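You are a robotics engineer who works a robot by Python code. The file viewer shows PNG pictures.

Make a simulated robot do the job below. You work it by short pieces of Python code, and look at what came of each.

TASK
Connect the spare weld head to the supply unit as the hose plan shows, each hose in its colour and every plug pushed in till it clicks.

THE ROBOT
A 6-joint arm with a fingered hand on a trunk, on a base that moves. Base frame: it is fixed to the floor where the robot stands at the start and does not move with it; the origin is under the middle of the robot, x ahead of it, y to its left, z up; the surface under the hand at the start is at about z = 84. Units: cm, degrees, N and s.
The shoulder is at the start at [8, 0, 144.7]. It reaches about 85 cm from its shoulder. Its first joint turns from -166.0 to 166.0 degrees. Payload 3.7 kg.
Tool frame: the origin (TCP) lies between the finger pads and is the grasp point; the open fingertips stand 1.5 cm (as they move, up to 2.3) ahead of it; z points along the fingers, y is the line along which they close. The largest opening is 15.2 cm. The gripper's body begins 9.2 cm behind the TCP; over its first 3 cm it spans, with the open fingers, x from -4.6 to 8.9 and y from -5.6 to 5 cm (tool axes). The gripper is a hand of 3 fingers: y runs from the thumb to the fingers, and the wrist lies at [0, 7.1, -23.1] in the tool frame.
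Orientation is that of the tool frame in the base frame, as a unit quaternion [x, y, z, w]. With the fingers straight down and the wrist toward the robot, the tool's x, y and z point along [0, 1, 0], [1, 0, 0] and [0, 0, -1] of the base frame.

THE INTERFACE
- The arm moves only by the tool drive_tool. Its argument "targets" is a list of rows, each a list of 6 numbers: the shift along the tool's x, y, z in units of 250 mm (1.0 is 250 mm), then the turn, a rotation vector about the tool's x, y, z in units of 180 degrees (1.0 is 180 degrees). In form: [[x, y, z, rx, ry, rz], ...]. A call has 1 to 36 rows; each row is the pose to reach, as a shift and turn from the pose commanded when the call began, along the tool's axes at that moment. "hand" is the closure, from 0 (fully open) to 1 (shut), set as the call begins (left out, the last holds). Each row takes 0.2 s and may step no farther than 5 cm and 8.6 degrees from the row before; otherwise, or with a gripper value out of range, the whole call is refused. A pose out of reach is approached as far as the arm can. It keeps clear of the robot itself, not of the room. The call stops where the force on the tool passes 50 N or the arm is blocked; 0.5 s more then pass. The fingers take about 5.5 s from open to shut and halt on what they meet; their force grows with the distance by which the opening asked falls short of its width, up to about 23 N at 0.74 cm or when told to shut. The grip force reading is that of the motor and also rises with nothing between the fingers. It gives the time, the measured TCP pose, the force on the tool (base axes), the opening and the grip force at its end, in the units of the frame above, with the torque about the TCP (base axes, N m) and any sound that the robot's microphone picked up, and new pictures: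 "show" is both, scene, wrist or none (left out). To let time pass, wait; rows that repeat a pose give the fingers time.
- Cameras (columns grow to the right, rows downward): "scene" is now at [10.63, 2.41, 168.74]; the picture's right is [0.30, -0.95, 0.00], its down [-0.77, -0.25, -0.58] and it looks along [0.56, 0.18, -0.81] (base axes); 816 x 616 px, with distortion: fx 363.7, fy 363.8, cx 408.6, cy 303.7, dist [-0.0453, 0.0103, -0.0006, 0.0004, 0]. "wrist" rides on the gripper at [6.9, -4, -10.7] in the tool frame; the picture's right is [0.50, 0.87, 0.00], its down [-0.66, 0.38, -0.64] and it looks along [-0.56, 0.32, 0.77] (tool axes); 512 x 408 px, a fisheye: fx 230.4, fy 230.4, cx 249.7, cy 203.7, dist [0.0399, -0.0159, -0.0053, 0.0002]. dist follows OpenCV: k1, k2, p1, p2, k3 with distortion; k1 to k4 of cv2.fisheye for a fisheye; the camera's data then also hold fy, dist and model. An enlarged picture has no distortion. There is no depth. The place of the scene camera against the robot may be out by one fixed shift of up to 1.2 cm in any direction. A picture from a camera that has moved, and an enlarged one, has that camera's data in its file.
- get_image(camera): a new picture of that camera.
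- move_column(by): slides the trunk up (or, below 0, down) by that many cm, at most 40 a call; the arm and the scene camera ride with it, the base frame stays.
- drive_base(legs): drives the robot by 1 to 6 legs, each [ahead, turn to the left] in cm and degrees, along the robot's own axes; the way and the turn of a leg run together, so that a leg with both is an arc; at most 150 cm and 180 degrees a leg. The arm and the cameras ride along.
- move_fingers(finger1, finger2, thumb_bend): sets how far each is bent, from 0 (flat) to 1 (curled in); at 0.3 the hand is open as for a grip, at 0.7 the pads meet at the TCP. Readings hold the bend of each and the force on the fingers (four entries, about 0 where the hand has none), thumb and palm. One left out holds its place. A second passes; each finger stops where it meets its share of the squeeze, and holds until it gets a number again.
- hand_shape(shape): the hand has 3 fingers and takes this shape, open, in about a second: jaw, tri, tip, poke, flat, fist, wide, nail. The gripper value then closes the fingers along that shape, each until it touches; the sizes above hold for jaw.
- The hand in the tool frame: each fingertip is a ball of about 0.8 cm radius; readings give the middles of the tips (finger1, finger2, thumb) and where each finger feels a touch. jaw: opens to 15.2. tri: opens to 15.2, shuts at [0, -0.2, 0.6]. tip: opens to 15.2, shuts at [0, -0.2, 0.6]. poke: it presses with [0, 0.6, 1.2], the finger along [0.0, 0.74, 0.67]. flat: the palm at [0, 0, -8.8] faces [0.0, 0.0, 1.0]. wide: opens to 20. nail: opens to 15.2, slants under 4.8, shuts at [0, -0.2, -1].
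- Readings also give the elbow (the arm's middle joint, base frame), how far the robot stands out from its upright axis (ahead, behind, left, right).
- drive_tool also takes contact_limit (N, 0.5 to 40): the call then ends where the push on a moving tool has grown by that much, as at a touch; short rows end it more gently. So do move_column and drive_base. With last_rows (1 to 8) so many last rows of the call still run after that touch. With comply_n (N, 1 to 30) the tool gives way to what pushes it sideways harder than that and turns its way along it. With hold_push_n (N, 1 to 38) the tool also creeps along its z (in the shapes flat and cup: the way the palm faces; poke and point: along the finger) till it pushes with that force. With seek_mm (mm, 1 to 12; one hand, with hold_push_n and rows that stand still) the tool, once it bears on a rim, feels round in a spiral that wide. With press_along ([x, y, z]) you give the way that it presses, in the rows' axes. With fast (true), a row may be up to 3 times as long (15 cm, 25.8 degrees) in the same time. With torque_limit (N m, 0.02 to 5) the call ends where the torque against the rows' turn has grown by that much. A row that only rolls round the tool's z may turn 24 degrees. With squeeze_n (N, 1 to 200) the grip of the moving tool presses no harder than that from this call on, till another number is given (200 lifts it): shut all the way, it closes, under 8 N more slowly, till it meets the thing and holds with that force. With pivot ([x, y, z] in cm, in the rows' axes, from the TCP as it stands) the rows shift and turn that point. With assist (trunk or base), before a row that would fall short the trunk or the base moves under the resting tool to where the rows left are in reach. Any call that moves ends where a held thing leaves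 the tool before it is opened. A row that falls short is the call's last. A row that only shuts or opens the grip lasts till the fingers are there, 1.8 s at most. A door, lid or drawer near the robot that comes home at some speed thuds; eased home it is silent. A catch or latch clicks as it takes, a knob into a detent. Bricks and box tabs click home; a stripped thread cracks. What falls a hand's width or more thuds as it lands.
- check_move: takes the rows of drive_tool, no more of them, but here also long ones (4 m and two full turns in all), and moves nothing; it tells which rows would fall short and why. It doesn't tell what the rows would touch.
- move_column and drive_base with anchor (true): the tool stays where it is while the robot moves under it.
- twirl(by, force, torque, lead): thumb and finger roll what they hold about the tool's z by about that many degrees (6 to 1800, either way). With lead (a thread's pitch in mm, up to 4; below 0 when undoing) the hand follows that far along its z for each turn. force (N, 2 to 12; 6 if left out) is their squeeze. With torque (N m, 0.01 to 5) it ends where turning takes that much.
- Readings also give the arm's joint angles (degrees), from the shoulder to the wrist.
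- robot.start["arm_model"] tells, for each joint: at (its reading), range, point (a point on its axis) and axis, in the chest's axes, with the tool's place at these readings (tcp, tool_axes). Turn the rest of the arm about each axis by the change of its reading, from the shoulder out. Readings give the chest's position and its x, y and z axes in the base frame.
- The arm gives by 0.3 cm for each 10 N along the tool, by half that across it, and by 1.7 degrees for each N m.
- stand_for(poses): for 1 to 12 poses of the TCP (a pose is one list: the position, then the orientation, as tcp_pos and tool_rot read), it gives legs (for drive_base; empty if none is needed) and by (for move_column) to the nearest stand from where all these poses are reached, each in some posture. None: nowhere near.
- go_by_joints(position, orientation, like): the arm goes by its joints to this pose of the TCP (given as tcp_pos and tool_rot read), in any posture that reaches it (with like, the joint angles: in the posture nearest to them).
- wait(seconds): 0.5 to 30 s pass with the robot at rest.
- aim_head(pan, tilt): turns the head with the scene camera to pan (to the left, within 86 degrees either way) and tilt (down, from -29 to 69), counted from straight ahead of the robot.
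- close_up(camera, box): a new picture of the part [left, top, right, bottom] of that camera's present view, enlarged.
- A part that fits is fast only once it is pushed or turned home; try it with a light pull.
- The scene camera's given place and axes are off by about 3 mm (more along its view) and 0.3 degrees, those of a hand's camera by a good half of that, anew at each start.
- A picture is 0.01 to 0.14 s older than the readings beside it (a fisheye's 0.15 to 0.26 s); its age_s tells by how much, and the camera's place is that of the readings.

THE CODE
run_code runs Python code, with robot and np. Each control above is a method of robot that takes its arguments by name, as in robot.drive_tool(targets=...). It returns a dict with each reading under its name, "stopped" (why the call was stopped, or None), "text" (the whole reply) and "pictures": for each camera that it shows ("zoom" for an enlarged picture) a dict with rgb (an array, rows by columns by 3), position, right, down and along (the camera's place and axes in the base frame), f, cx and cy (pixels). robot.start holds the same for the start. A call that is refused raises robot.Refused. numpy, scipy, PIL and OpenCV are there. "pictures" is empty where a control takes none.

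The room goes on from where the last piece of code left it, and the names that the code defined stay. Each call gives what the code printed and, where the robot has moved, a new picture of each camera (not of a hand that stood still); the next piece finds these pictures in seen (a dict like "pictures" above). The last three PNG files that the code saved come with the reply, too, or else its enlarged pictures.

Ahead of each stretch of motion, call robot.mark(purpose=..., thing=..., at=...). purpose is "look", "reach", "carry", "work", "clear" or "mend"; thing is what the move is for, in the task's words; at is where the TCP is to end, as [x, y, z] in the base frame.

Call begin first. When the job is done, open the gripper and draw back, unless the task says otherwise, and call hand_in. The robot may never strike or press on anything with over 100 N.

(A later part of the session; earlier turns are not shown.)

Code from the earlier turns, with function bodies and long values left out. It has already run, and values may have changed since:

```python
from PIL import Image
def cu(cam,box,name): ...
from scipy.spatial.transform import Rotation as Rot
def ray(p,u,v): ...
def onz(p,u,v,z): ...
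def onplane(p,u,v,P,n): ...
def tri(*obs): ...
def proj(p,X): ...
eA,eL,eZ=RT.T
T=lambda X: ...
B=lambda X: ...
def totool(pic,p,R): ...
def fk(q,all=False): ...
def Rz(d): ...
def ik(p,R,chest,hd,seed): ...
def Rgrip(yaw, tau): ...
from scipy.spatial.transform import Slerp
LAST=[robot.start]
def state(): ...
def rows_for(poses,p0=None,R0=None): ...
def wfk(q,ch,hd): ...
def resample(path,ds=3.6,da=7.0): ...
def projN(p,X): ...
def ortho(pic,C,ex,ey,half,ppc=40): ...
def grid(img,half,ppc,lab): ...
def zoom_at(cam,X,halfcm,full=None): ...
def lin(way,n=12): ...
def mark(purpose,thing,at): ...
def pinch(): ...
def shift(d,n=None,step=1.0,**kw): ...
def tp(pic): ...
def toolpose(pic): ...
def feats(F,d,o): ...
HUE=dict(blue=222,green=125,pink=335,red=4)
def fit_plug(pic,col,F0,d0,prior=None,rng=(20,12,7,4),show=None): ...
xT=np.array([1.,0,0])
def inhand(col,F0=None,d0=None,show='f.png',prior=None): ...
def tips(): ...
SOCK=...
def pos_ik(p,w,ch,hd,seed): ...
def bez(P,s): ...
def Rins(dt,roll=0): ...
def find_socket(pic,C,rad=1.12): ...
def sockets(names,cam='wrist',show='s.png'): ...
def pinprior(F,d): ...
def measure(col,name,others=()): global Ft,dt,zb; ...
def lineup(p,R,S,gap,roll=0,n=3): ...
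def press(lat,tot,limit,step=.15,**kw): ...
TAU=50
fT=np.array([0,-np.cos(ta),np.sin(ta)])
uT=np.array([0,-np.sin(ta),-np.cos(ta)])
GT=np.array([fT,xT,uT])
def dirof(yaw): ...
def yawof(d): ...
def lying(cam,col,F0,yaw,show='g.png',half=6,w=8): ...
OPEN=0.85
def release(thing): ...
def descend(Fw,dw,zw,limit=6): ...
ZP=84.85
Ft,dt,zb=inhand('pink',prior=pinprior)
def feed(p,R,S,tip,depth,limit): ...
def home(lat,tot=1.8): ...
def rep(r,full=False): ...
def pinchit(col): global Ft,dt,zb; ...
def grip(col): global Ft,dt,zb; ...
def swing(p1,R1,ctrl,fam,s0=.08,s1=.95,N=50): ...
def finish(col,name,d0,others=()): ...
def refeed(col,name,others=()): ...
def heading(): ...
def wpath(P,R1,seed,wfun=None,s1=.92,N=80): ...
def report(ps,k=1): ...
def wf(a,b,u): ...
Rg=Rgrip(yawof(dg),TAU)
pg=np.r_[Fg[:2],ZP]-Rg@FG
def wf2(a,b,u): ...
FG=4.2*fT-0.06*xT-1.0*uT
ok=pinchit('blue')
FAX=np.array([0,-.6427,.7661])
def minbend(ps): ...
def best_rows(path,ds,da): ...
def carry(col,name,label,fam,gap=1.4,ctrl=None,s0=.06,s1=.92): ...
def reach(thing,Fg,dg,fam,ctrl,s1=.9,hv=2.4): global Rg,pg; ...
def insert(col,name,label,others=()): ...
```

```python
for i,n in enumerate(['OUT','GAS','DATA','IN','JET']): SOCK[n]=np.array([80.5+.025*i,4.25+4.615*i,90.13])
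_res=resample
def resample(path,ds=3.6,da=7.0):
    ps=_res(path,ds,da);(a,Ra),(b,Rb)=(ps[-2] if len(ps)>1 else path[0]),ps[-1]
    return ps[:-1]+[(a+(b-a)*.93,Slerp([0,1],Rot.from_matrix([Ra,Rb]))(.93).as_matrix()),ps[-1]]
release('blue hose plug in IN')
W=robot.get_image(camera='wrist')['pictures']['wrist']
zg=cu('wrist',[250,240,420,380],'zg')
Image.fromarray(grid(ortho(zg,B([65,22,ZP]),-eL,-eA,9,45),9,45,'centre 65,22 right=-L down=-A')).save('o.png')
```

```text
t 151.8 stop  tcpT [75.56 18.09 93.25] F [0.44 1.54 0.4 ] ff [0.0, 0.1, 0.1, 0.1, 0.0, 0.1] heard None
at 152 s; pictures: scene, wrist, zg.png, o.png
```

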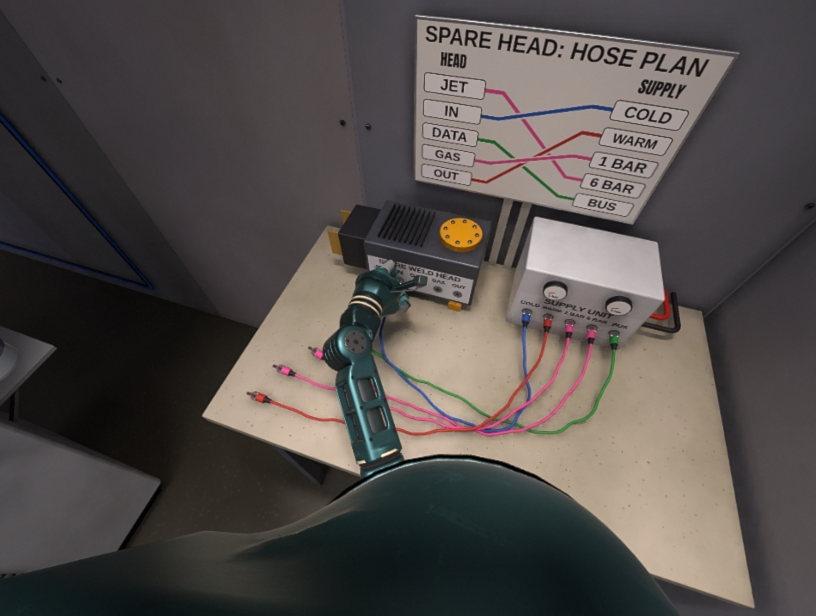

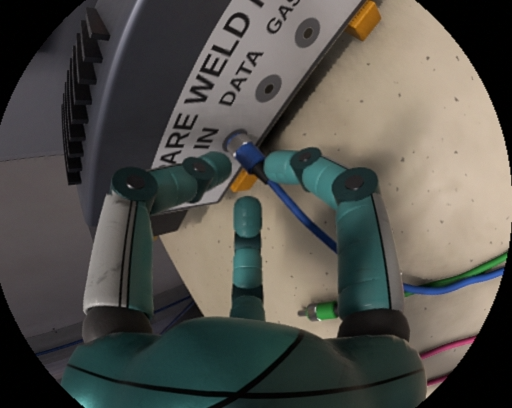

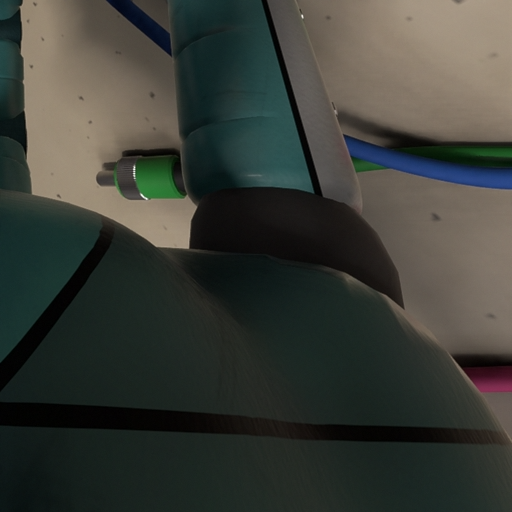

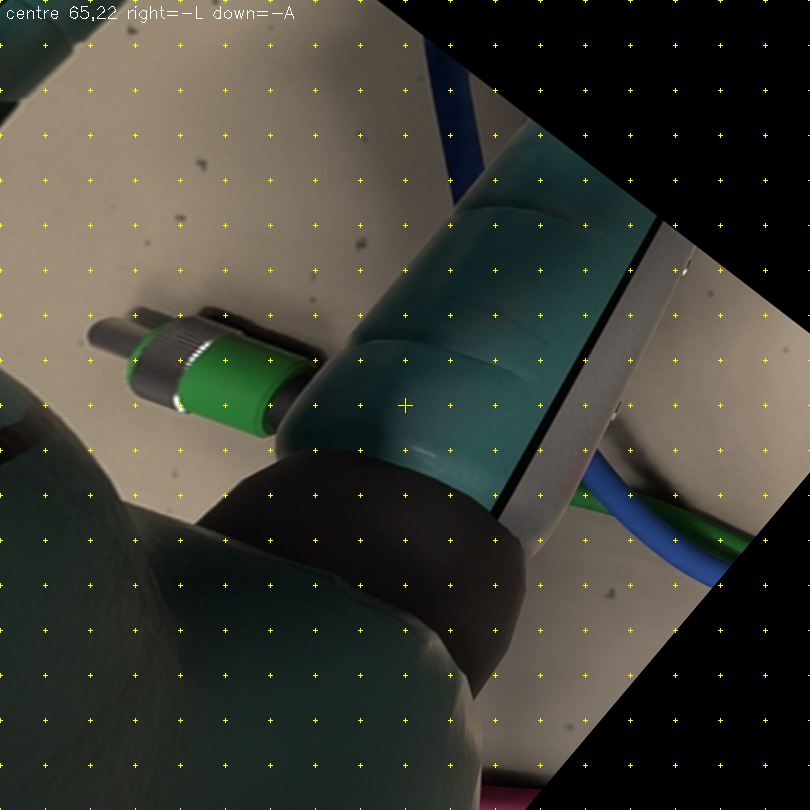

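```python
Fg=B([66.0,27.0,ZP]);dg=dirof(69)
if reach('green hose, left plug',Fg,dg,1,lambda p,ph:[p-eA*4+eZ*3+eL*2,ph+eZ*6+eA*2],hv=2.8):
    Fw,dw,zw=lying('wrist','green',Fg,yawof(dg),half=5)
    zs=zoom_at('scene',Fg-dg*5,12);Image.fromarray(zs['rgb']).save('zs.png')
```

```text
q [-38.   8.   0. 103. 117.  43.  57.] 0.0 -> [ -9.   2.   0. 101.  82. -61. 105.] 0.0 min elbow z 96.8 min j2 -7
rows 15 min bend 3.5
t 154.9 stop  tcpT [64.5  23.12 88.85] F [-0.65 -0.44  0.3 ] ff [0.0, 0.0, 0.0, 0.0, 0.0, 0.0] heard None
[-9.7, 1.1, 0.0, 99.1, 84.3, -59.9, 101.8]
wrist green F [66.29 26.3  84.81] yaw 70.7 pitch -1.0 {'n': 33, 'inl': 25, 'med': 0.66}
at 155 s; pictures: scene, wrist, g.png, zs.png
```

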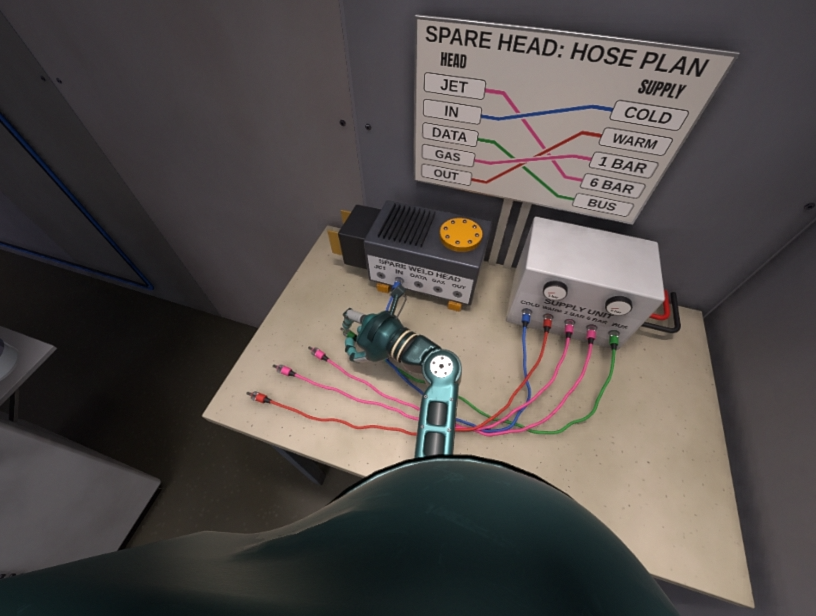

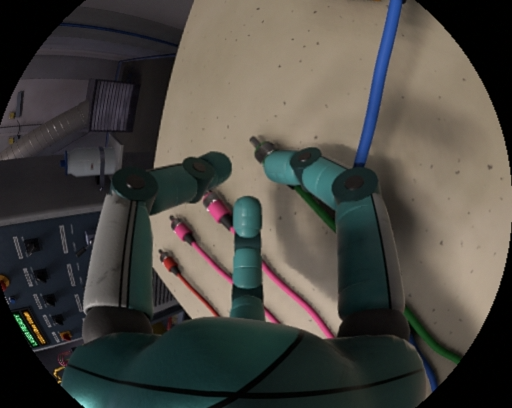

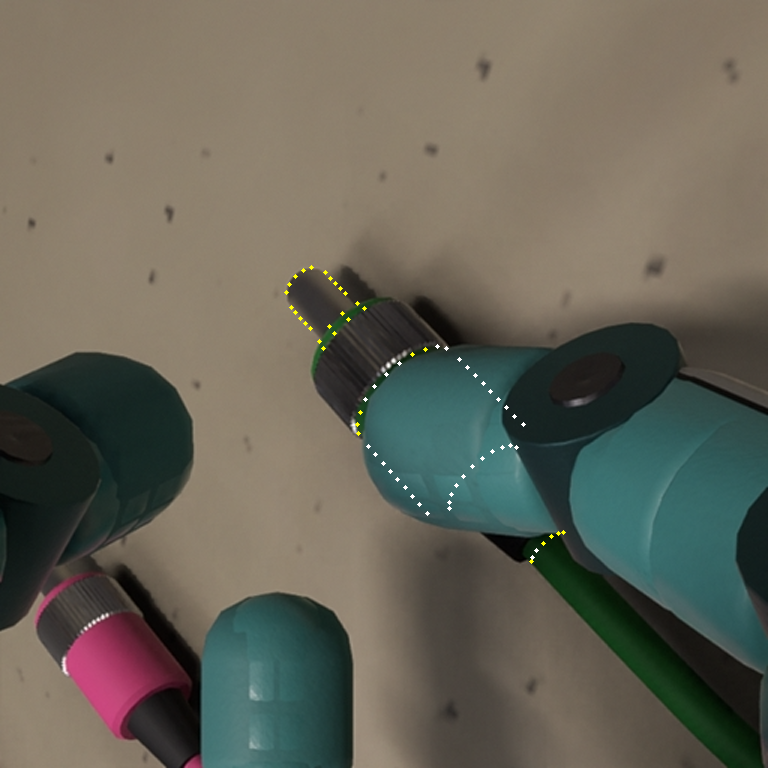

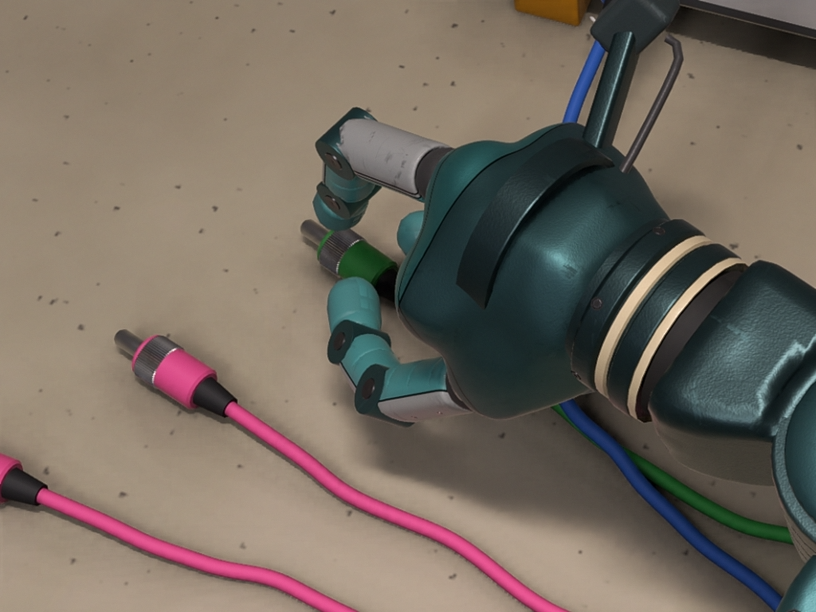

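```python
FG=4.15*fT-0.0*xT-1.03*uT
ok=grip('green');print(ok,LAST[0].get('touch'))
zs=zoom_at('scene',Fg-dg*5,12);Image.fromarray(zs['rgb']).save('zs.png')
```

```text
t 156.9 stop  tcpT [64.97 22.25 86.03] F [0.51 0.69 4.9 ] ff [1.2, 2.3, 0.0, 0.0, 0.0, 0.0] heard None
tips [array([-0.12,  1.57, -1.09]), array([-0.26, -1.75, -1.14]), array([ 1.81, -0.01,  1.21])]
in hand F [ 4.76 -0.32 -1.11] yaw -2.9 pitch 0.2 {'n': 53, 'inl': 31, 'med': 0.85}
OFF
False [[1.95, 1.75, 1.15], [-1.87, 1.67, 1.09], None]
at 157 s; pictures: scene, wrist, f.png, zs.png
```

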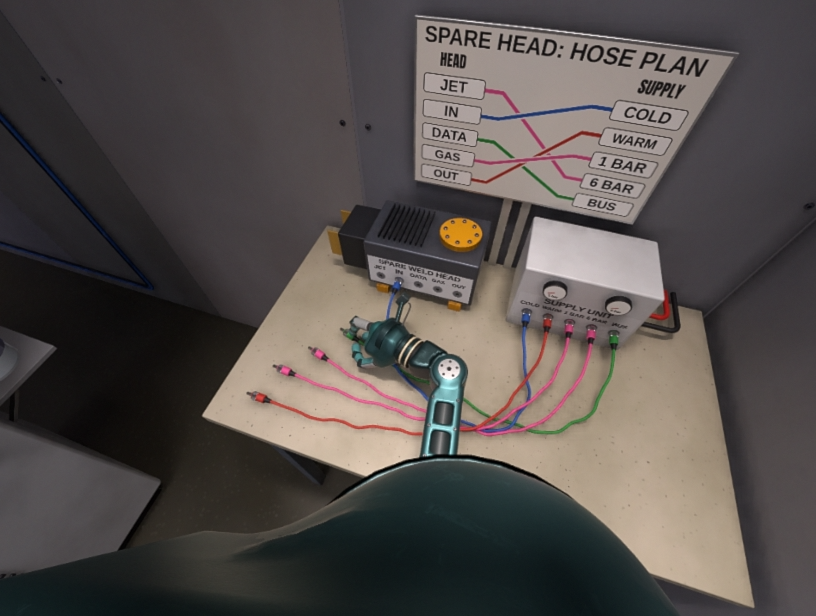

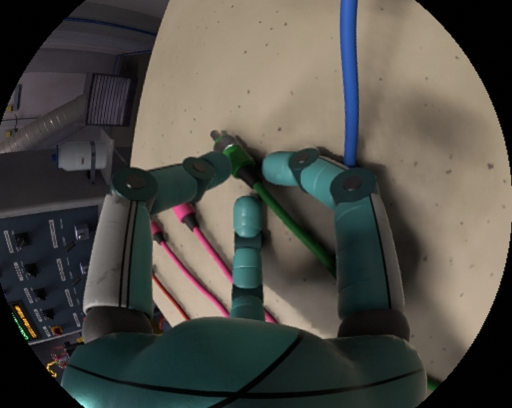

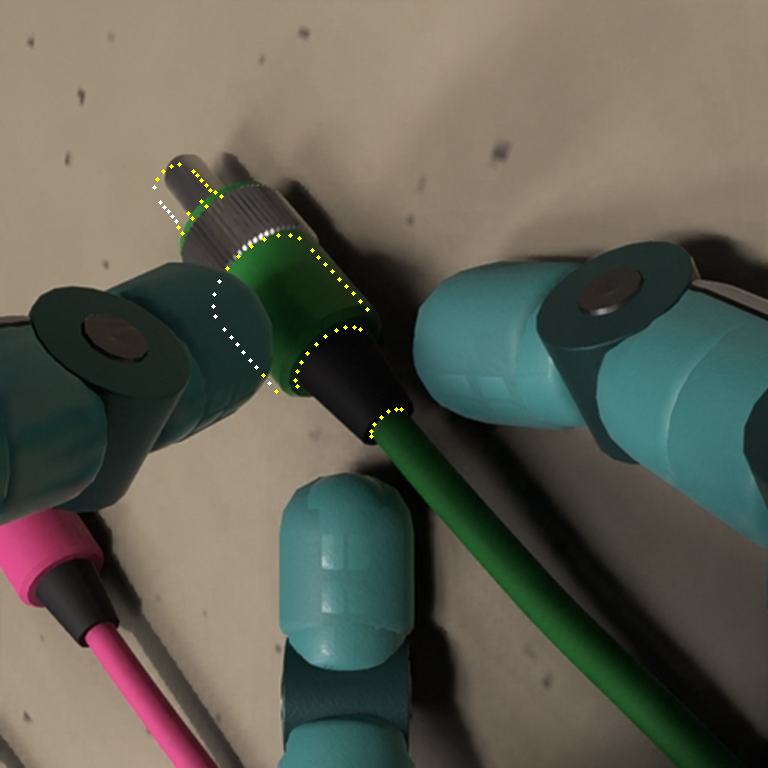

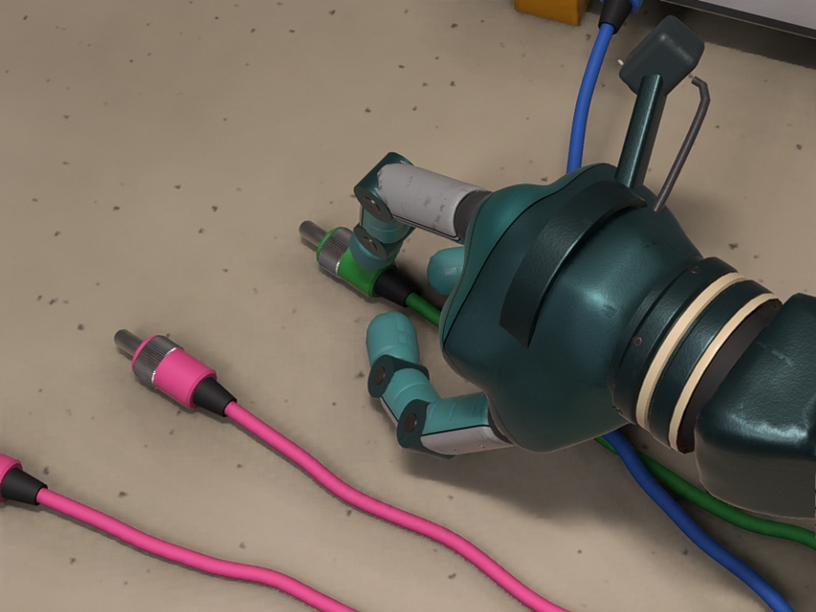

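```python
tprior=lambda F,d:np.array([(uT@F+1.1)*15,(uT@d)*20])
def adjust(col):
    global Ft,dt,zb
    Ft,dt,zb=inhand(col,Ft,fT,prior=tprior);g=GT@Ft;p,R=state()[:2]
    d=R@(fT*(g[0]-4.15)+xT*(g[1]-4*(xT@dt)+.03))
    rep(robot.drive_tool(targets=rows_for([(p+eZ*.35+d*.2,R),(p+eZ*.4+d*.85,R),(p+eZ*.2+d,R),(p+d,R)])))
    Ft,dt,zb=inhand(col,FG,fT,prior=tprior);g=GT@Ft
    return 3.65<g[0]<4.35
ok=adjust('green') and pinchit('green');print(ok)
```

```text
in hand F [ 4.76 -0.31 -1.11] yaw -3.0 pitch 0.1 {'n': 54, 'inl': 28, 'med': 0.97}
t 158.0 stop  tcpT [64.98 22.91 86.05] F [-0.16  0.15  4.6 ] ff [1.7, 2.1, 0.0, 0.0, 0.0, 0.0] heard None
in hand F [ 4.09 -0.18 -1.11] yaw -3.0 pitch -0.3 {'n': 55, 'inl': 29, 'med': 0.8}
t 158.9 stop  tcpT [65.05 22.92 85.92] F [0.4 0.3 0. ] ff [3.8, 4.1, 0.1, 0.1, 0.0, 0.0] heard None
tips [array([-0.13,  1.05, -0.66]), array([-0.09, -0.99, -0.63]), array([1.58, 0.02, 0.95])]
t 159.8 stop  tcpT [65.06 22.92 85.92] F [-0.58 -0.56  0.5 ] ff [7.3, 7.5, 0.1, 0.0, 0.1, 0.0] heard None
tips [array([-0.13,  1.05, -0.66]), array([-0.09, -0.99, -0.59]), array([1.58, 0.02, 0.95])]
in hand F [ 4.15 -0.15 -0.94] yaw -1.9 pitch -1.2 {'n': 43, 'inl': 21, 'med': 1.06}
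True
at 160 s; pictures: scene, wrist, f.png
```

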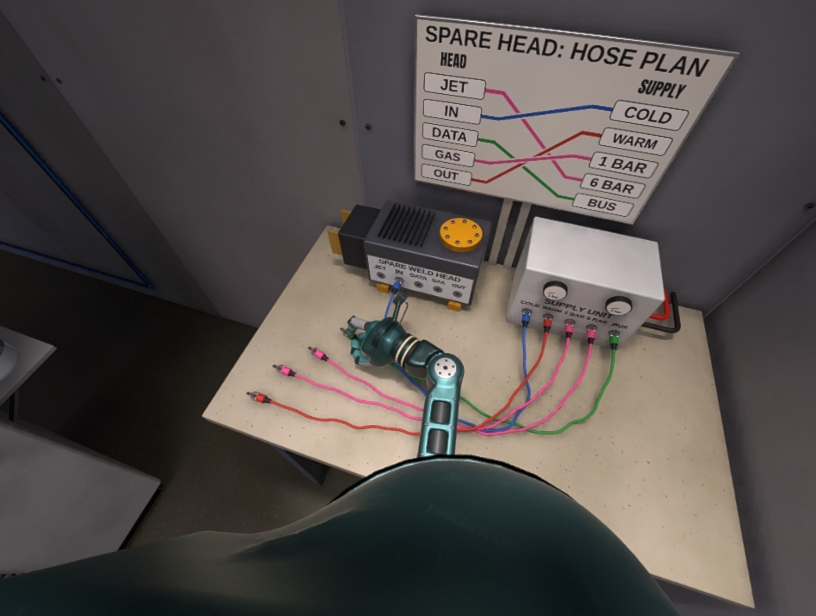

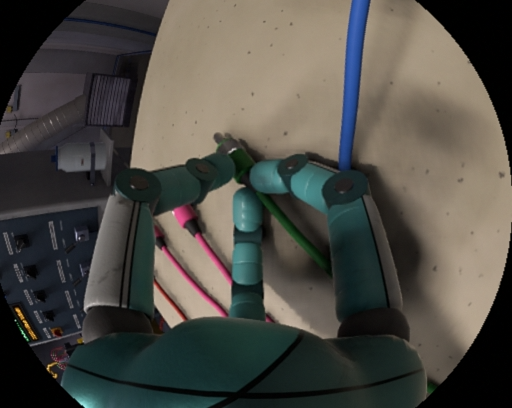

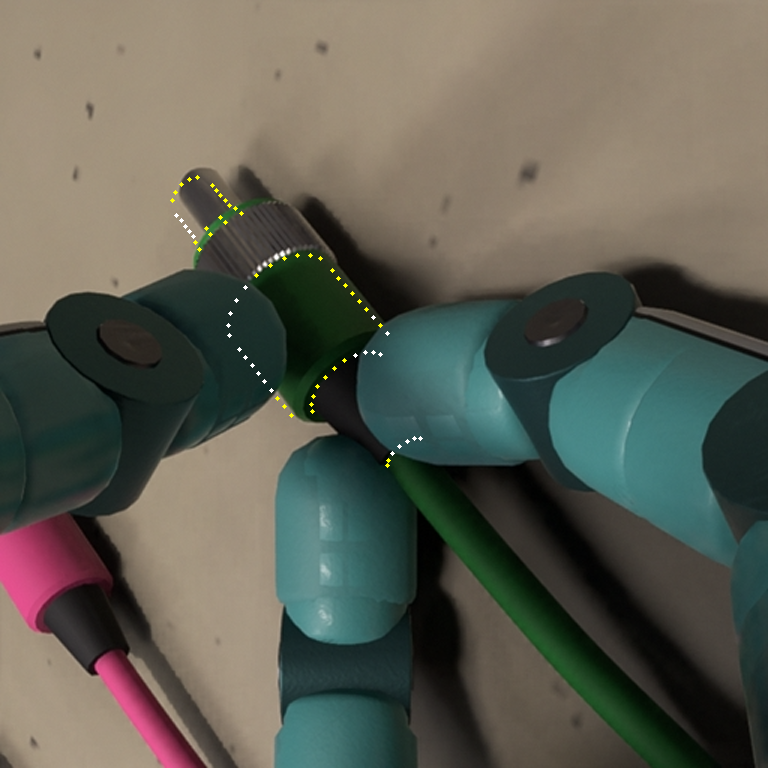

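```python
HUE['green']=112
Ft,dt,zb=inhand('green',4.15*fT+0.05*xT-.95*uT,fT+.02*xT-.02*uT,prior=pinprior,show='f0.png')
if carry('green','DATA','DATA',1,ctrl=lambda p,p1:[p+eZ*11+eA*2,p1-eA*4+eZ*6-eL*.5],s0=.1):
    p,R,S,tip=measure('green','DATA',['GAS'])
```

```text
in hand F [ 4.17 -0.02 -1.01] yaw 0.1 pitch -1.5 {'n': 50, 'inl': 37, 'med': 0.38}
q [ -8.   3.   0.  96.  85. -63. 101.] 0.0 -> [-34.  -2.   0. 108. 111.  37.  64.] 0.0 min elbow z 96.8 min j2 -11
rows 16 min bend 3.8
t 163.4 stop  tcpT [73.69 13.51 90.75] F [-0.37  0.52  0.3 ] ff [7.3, 7.5, 0.0, 0.1, 0.1, 0.1] heard None
[-33.3, -0.5, 0.0, 104.2, 107.8, 34.8, 67.6]
in hand F [ 4.18 -0.03 -0.77] yaw -0.0 pitch 1.8 {'n': 51, 'inl': 37, 'med': 0.5}
wrist DATA [80.55 13.52 90.06] r 1.119 q 0.97
wrist GAS [80.53  8.91 90.06] r 1.121 q 1.00
socket [80.49 13.49 90.11] tip [79.16 13.59 90.2 ] to go [ 1.33 -0.09 -0.09] dir [57.21  0.29  3.16]
at 163 s; pictures: scene, wrist, f0.png, f.png, s.png
```

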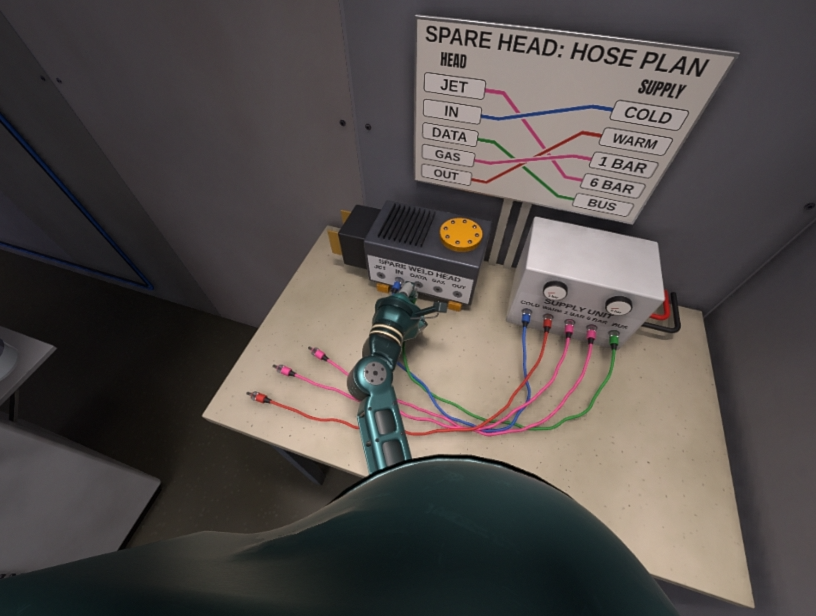

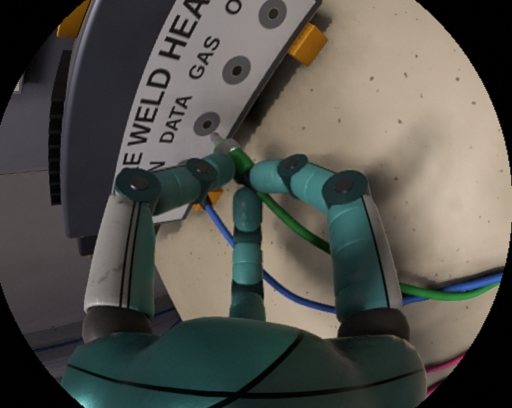

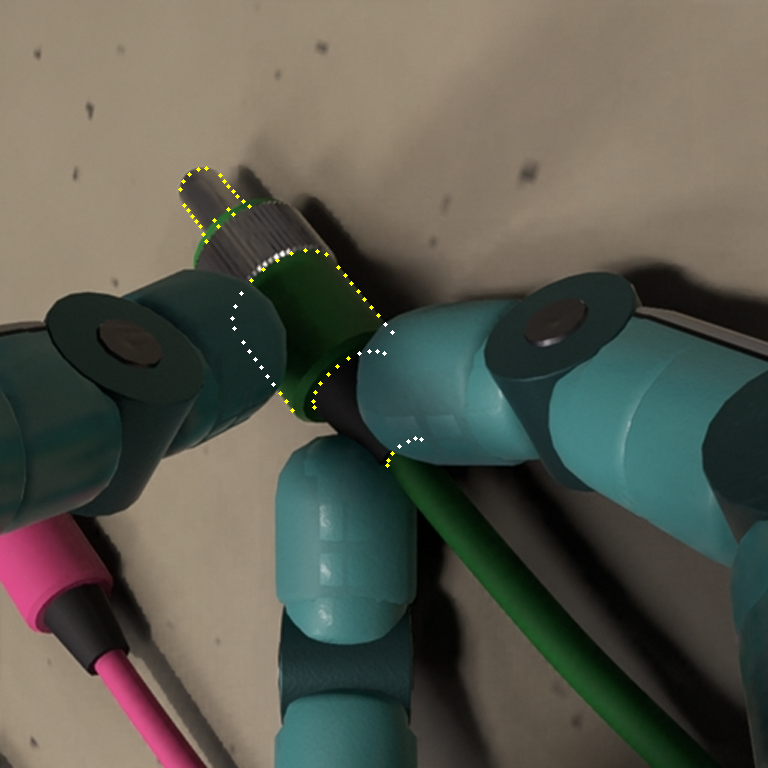

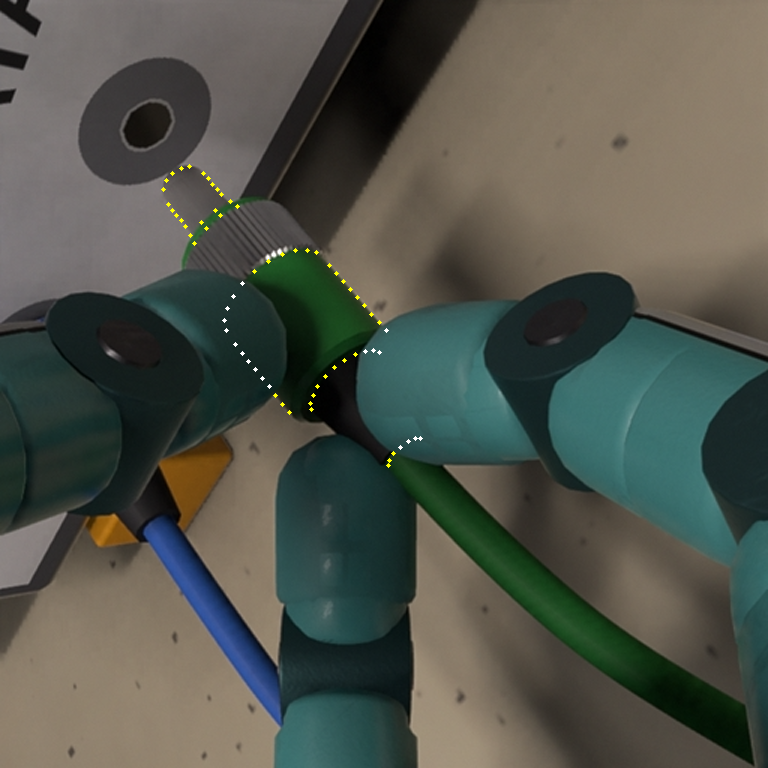

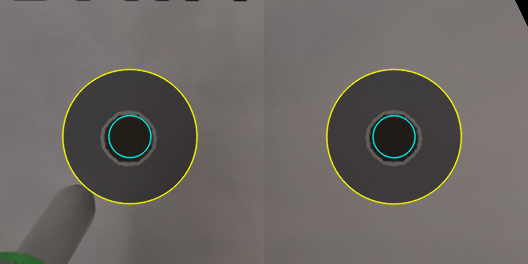

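```python
r=insert('green','DATA','DATA',['GAS'])
zl=cu('scene',[235,300,635,460],'zl')
```

```text
in hand F [ 4.19 -0.03 -0.78] yaw -0.1 pitch 1.7 {'n': 51, 'inl': 32, 'med': 0.64}
wrist DATA [80.55 13.52 90.06] r 1.119 q 0.97
wrist GAS [80.53  8.9  90.06] r 1.121 q 1.00
socket [80.49 13.49 90.11] tip [79.17 13.6  90.18] to go [ 1.32 -0.1  -0.07] dir [57.22  0.41  3.04]
t 165.8 stop stopped in row 8: the force on the tool changed by tcpT [75.64 13.46 90.87] F [-1.25  0.36 -0.6 ] ff [7.6, 7.6, 0.1, 0.0, 0.0, 0.0] heard None
in hand F [ 4.16 -0.07 -0.82] yaw -0.8 pitch 0.8 {'n': 44, 'inl': 34, 'med': 0.6}
wrist DATA [80.55 13.53 89.91] r 1.130 q 0.86
wrist GAS [80.53  8.87 89.91] r 1.131 q 1.00
socket [80.41 13.44 90.06] tip [80.91 13.53 89.95] to go [-0.51 -0.09  0.11] dir [57.29  1.14 -0.36]
t 168.0 stop  tcpT [76.64 13.54 90.81] F [-12.38   0.74   0.2 ] ff [9.7, 9.7, 0.1, 0.1, 0.1, 0.0] heard snap
HEARD snap push -12.4
t 169.2 stop  tcpT [76.51 13.49 90.74] F [3.26 0.83 0.3 ] ff [7.8, 8.4, 0.1, 0.1, 0.1, 0.0] heard None
PULL [1.78 0.53 1.34]
in hand F [ 4.16 -0.05 -0.79] yaw -0.4 pitch 1.1 {'n': 35, 'inl': 31, 'med': 0.38}
wrist DATA [80.55 13.46 89.97] r 1.124 q 0.62
wrist GAS [80.53  8.85 89.97] r 1.117 q 1.00
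socket [80.5  13.43 90.03] tip [82.   13.55 89.87] to go [-1.5  -0.13  0.16] dir [57.3   0.63  0.04]
at 169 s; pictures: scene, wrist, f.png, s.png, zl.png
```

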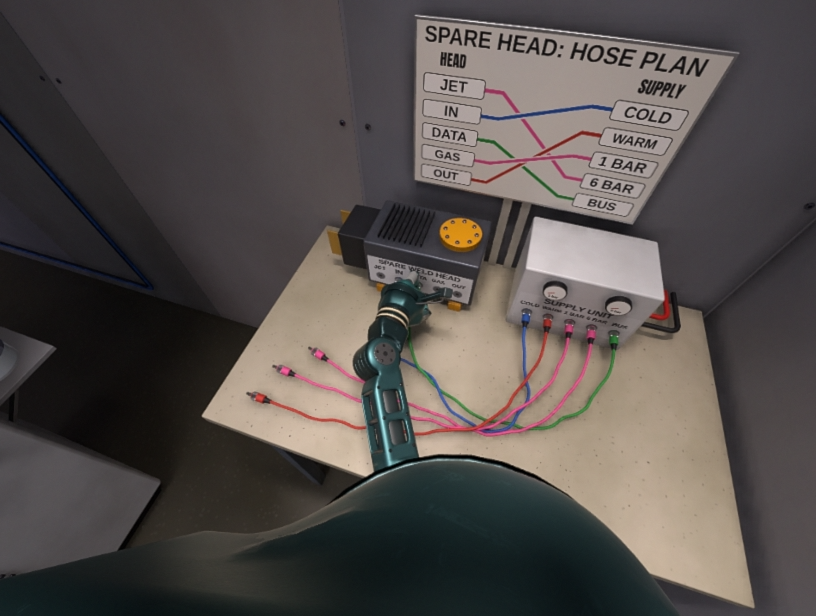

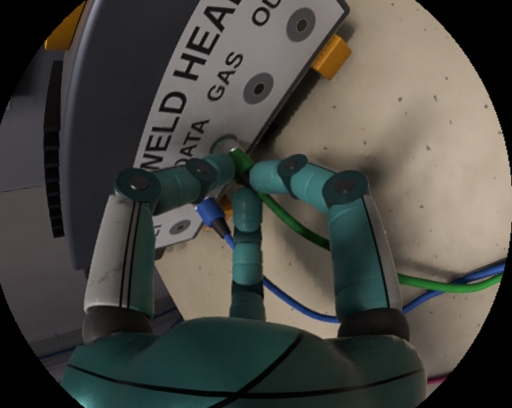

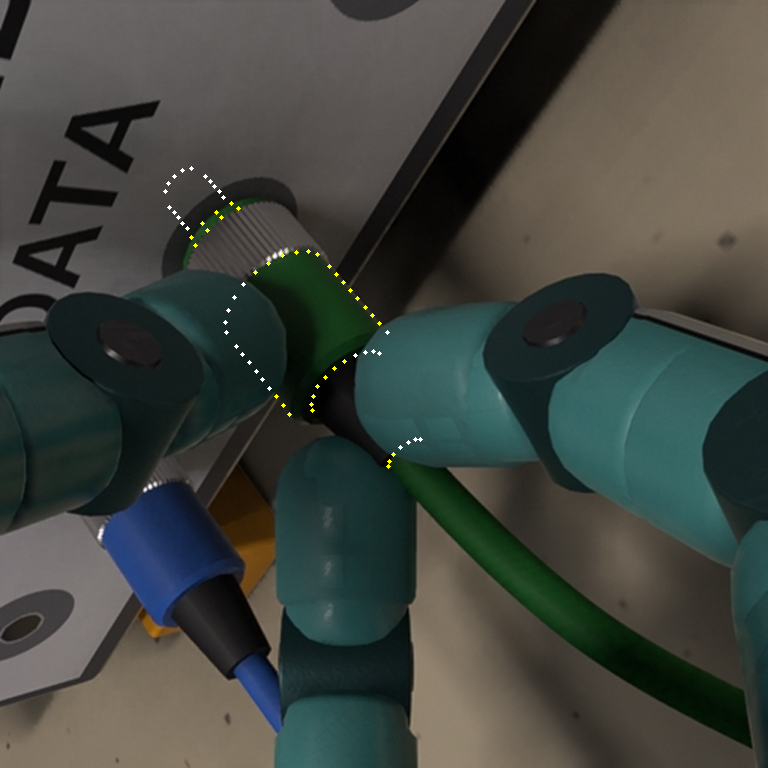

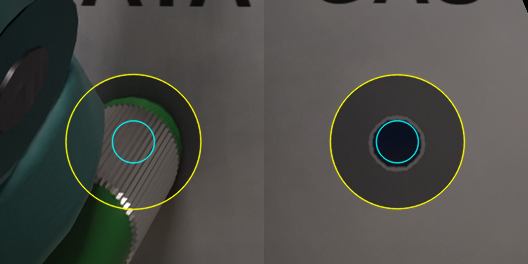

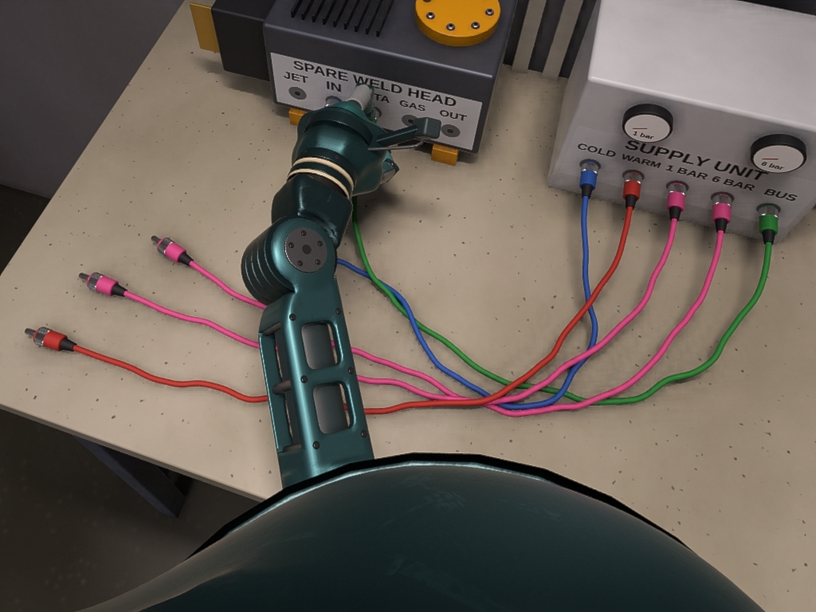

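```python
def scene_plug(col,a,b,pic):
    t=onz(pic,*a,ZP);e=onz(pic,*b,ZP);d=(t-e)/np.linalg.norm(t-e)
    F,d,_=lying('scene',col,t-1.3*d,yawof(d),show=None);return F+B([.55,.15,0]),dirof(yawof(d))
def grip(col):
    global Ft,dt,zb
    r=descend(Fw,dw,zw,12)
    Ft,dt,zb=inhand(col,FG,fT,prior=tprior);g=GT@Ft
    if not 3.65<g[0]<4.33 or abs(g[1]-4*(xT@dt))>.45: print('OFF');return False
    return pinchit(col)
FG=4.05*fT-1.03*uT
Fg,dg=scene_plug('pink',(152,238),(191,263),zl)
release('green hose plug in DATA');ok=False
if reach('far pink hose, left plug',Fg,dg,1,lambda p,ph:[p-eA*3+eZ*4+eL*5,ph+eZ*6+eA*4]):
    Fw,dw,zw=lying('wrist','pink',Fg,yawof(dg),half=5)
    if np.linalg.norm(Fw-Fg)<.8: ok=grip('pink')
print(ok)
```

```text
scene pink F [59.24 31.16 84.84] yaw 73.8 pitch -0.8 {'n': 70, 'inl': 56, 'med': 0.47}
t 170.6 stop  tcpT [75.54 13.51 93.75] F [-0.15 -0.16  0.9 ] ff [0.1, 0.0, 0.0, 0.1, 0.0, 0.0] heard None
q [-32.   4.   0. 109. 123.  39.  51.] 0.0 -> [-17.  -2.   0. 105.  81. -57. 106.] 0.0 min elbow z 96.6 min j2 -9
rows 15 min bend 4.3
t 173.8 stop  tcpT [58.77 27.34 88.25] F [ 0.45 -0.23 -1.1 ] ff [0.0, 0.0, 0.0, 0.0, 0.1, 0.0] heard None
[-18.6, -4.1, 0.0, 103.5, 83.6, -55.6, 101.3]
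wrist pink F [59.37 31.6  84.31] yaw 73.4 pitch -0.3 {'n': 56, 'inl': 50, 'med': 0.47}
t 175.8 stop  tcpT [58.21 27.83 85.96] F [-0.22 -0.04 11.9 ] ff [5.5, 6.1, 0.0, 0.0, 0.0, 0.1] heard None
in hand F [ 3.97  0.36 -1.13] yaw 1.5 pitch -0.8 {'n': 66, 'inl': 44, 'med': 0.48}
t 176.8 stop  tcpT [58.24 27.83 85.62] F [-0.45  0.23  6.  ] ff [7.1, 11.0, 0.1, 0.0, 0.0, 0.1] heard None
tips [array([-0.13,  0.97, -0.66]), array([-0.19, -1.14, -0.63]), array([ 1.64, -0.02,  0.99])]
in hand F [ 3.9   0.51 -1.43] yaw 8.6 pitch -8.9 {'n': 28, 'inl': 16, 'med': 0.85}
False
at 177 s; pictures: scene, wrist, g.png, f.png
```

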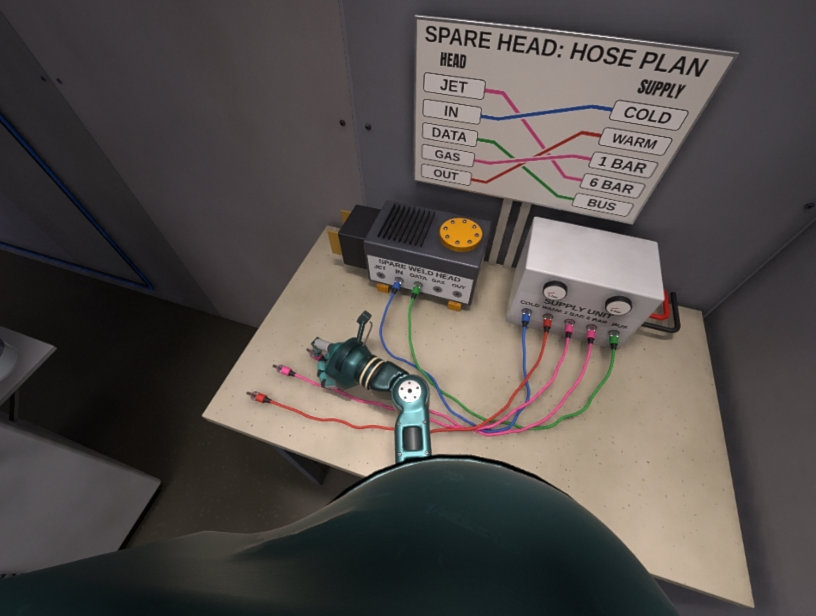

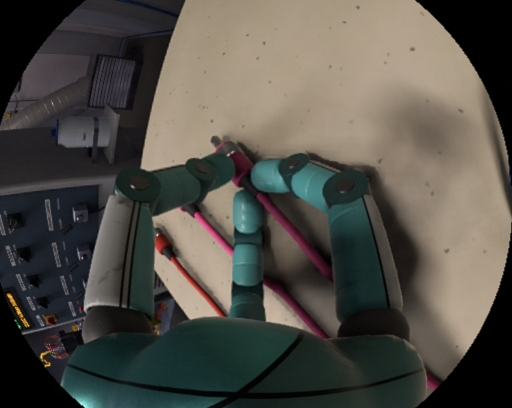

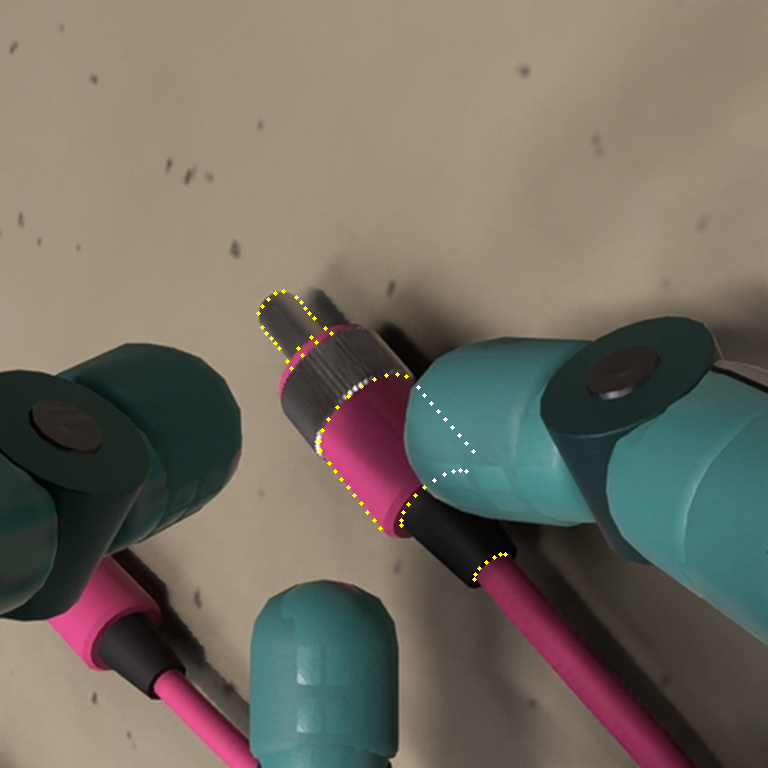

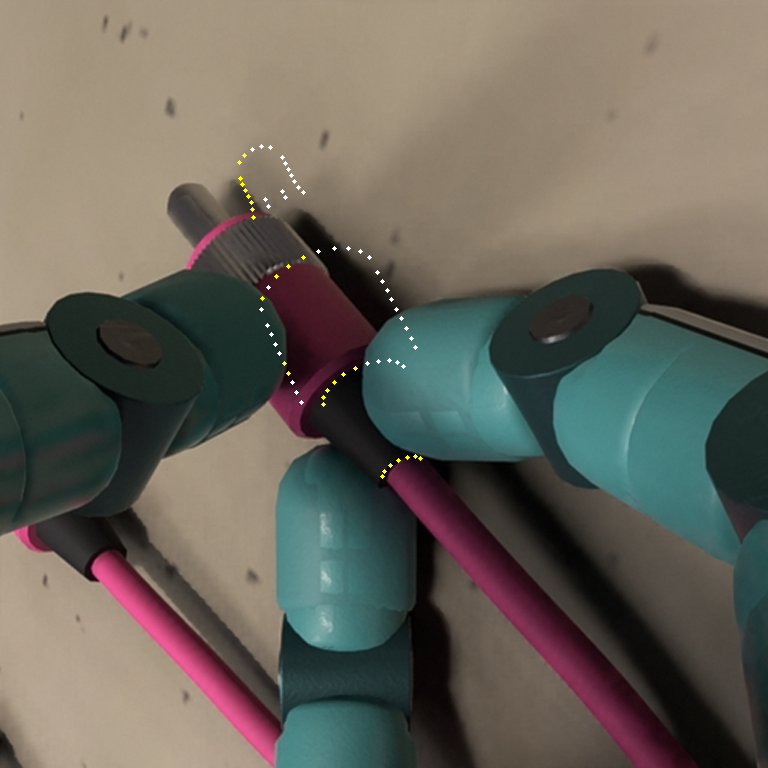

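```python
_ly=lying
def lying(cam,col,F0,yaw,show='g.png',half=6,w=8):
    F,d,z=_ly(cam,col,F0,yaw,show,half,w);o=np.array(z['position']);return o+(F-o)*(ZP-.03-o[2])/(F[2]-o[2]),d,z
def pinchit(col):
    global Ft,dt,zb
    r=rep(robot.move_fingers(finger1=0.78,finger2=0.78,thumb_bend=0.655))
    if min(r['finger forces'][:2])<6: r=rep(robot.move_fingers(finger1=0.785,finger2=0.785))
    tips();Ft,dt,zb=inhand(col,(fT@Ft)*fT-.9*uT,fT,prior=pinprior);return min(r['finger forces'][:2])>6 and dt@fT>.99
mark('carry','pink hose plug to JET',B(SOCK['JET'])-eA*7)
r=rep(shift(eZ*.45,n=2))
if min(r['finger forces'][:2])<6: r=rep(robot.move_fingers(finger1=0.785,finger2=0.785))
tips();Ft,dt,zb=inhand('pink',3.95*fT-.7*uT,fT,prior=pinprior,show='f0.png')
if dt@fT>.99 and min(r['finger forces'][:2])>6:
    if carry('pink','JET','JET',1,ctrl=lambda p,p1:[p+eZ*9+eA*2,p1-eA*7+eZ*4+eL*2],s0=.1):
        p,R,S,tip=measure('pink','JET')
```

```text
t 177.7 stop  tcpT [58.14 27.84 85.7 ] F [-0.71  0.41 -0.7 ] ff [5.3, 5.1, 0.0, 0.0, 0.1, 0.0] heard None
t 178.6 stop  tcpT [58.13 27.97 85.83] F [-0.17 -0.58 -0.7 ] ff [9.9, 9.7, 0.1, 0.1, 0.3, 0.0] heard None
tips [array([-0.19,  0.88, -0.54]), array([-0.15, -1.08, -0.64]), array([ 1.64, -0.02,  0.99])]
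in hand F [ 3.86 -0.01 -0.68] yaw 0.2 pitch -2.3 {'n': 52, 'inl': 37, 'med': 0.39}
q [-20.  -4.   0. 104.  83. -55. 102.] 0.0 -> [-48.   8.   0.  94.  98.  48.  76.] 0.0 min elbow z 96.7 min j2 -10
rows 16 min bend 4.7
t 182.1 stop  tcpT [73.98 22.57 90.31] F [-0.59 -0.25 -0.7 ] ff [9.5, 9.5, 0.0, 0.0, 0.4, 0.0] heard None
[-45.5, 9.5, 0.0, 90.3, 96.4, 45.7, 78.5]
in hand F [ 3.82 -0.14 -0.55] yaw -1.9 pitch -1.3 {'n': 53, 'inl': 33, 'med': 0.76}
wrist JET [80.6  22.66 90.06] r 1.119 q 1.00
socket [80.56 22.63 90.09] tip [79.13 22.68 90.04] to go [ 1.43 -0.04  0.05] dir [57.26  1.87  0.95]
at 182 s; pictures: scene, wrist, f0.png, f.png, s.png
```

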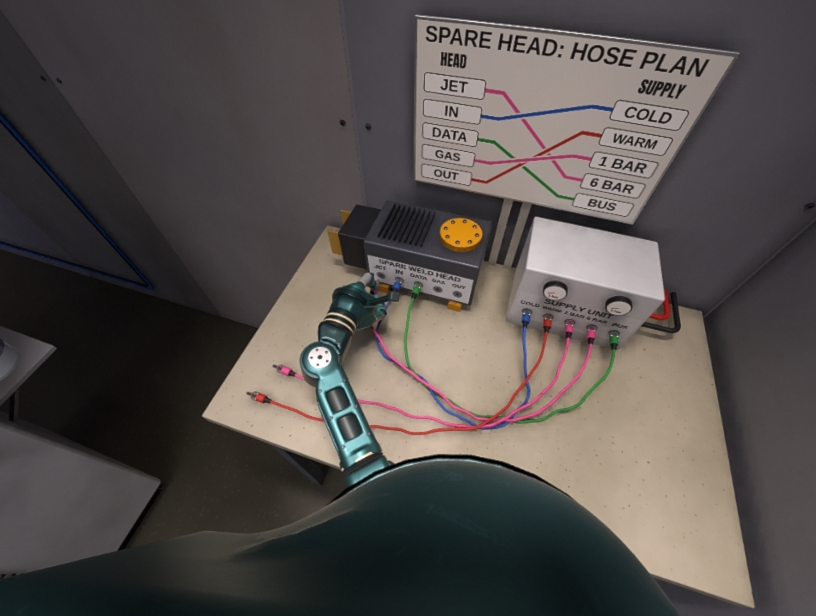

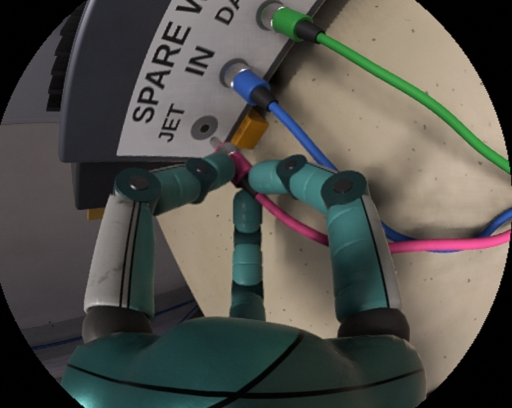

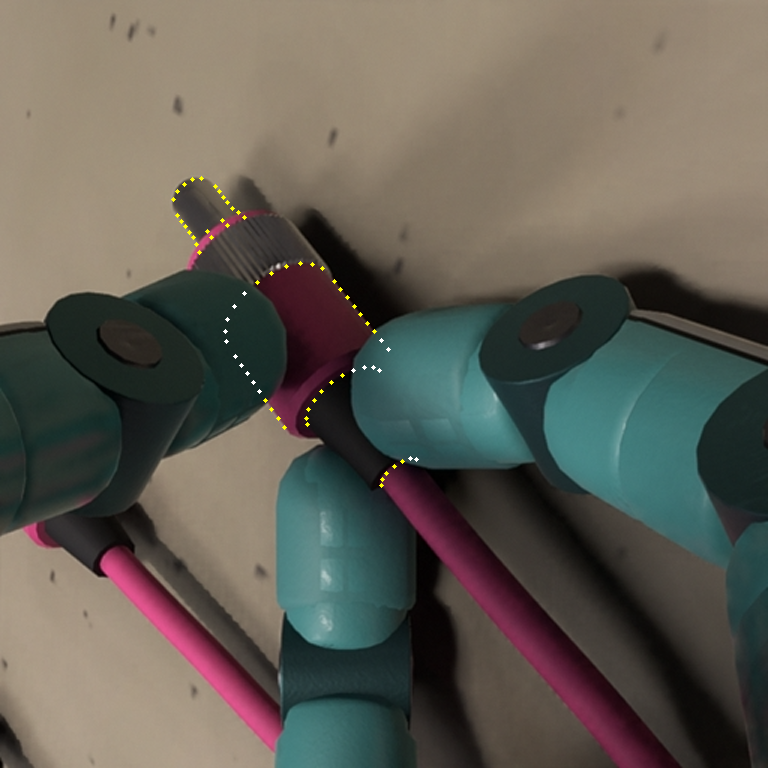

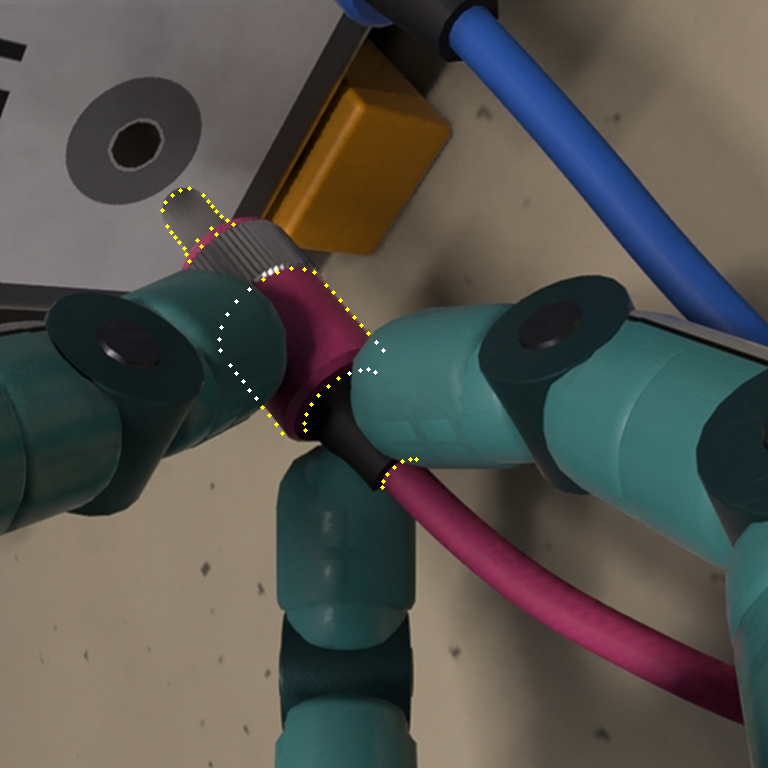

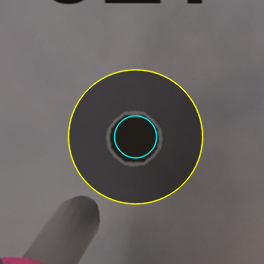

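```python
XP=-.08
r=insert('pink','JET','JET');XP=-.02
zl=cu('scene',[235,300,635,460],'zl')
```

```text
in hand F [ 3.92 -0.2  -0.65] yaw -1.8 pitch -0.7 {'n': 51, 'inl': 34, 'med': 0.58}
wrist JET [80.6  22.66 90.06] r 1.119 q 1.00
socket [80.56 22.63 90.09] tip [79.23 22.74 89.96] to go [ 1.33 -0.1   0.13] dir [57.25  1.82  1.58]
t 184.4 stop stopped in row 8: the force on the tool changed by tcpT [75.76 22.53 90.69] F [ 0.03 -0.63  0.2 ] ff [9.5, 9.6, 0.0, 0.0, 0.1, 0.0] heard None
in hand F [ 3.9  -0.25 -0.77] yaw -2.7 pitch -2.6 {'n': 46, 'inl': 34, 'med': 0.73}
wrist JET [80.6  22.73 89.96] r 1.127 q 0.73
socket [80.49 22.65 90.07] tip [80.97 22.77 90.  ] to go [-0.48 -0.11  0.08] dir [57.25  1.5  -1.75]
t 186.5 stop  tcpT [76.87 22.57 90.49] F [-15.48  -1.39   0.3 ] ff [13.2, 11.3, 0.1, 0.0, 1.2, 0.0] heard snap
HEARD snap push -15.5
t 187.7 stop  tcpT [76.72 22.51 90.7 ] F [3.5  0.97 0.6 ] ff [9.2, 9.3, 0.1, 0.0, 0.4, 0.1] heard None
PULL [3.44 0.85 0.78]
in hand F [ 3.87 -0.29 -0.6 ] yaw -3.5 pitch -1.1 {'n': 37, 'inl': 26, 'med': 0.51}
wrist JET [80.6  22.74 89.91] r 1.095 q 0.47
socket [80.78 22.87 89.72] tip [81.87 22.82 89.98] to go [-1.1   0.05 -0.26] dir [57.26  2.17 -0.04]
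at 188 s; pictures: scene, wrist, f.png, s.png, zl.png
```

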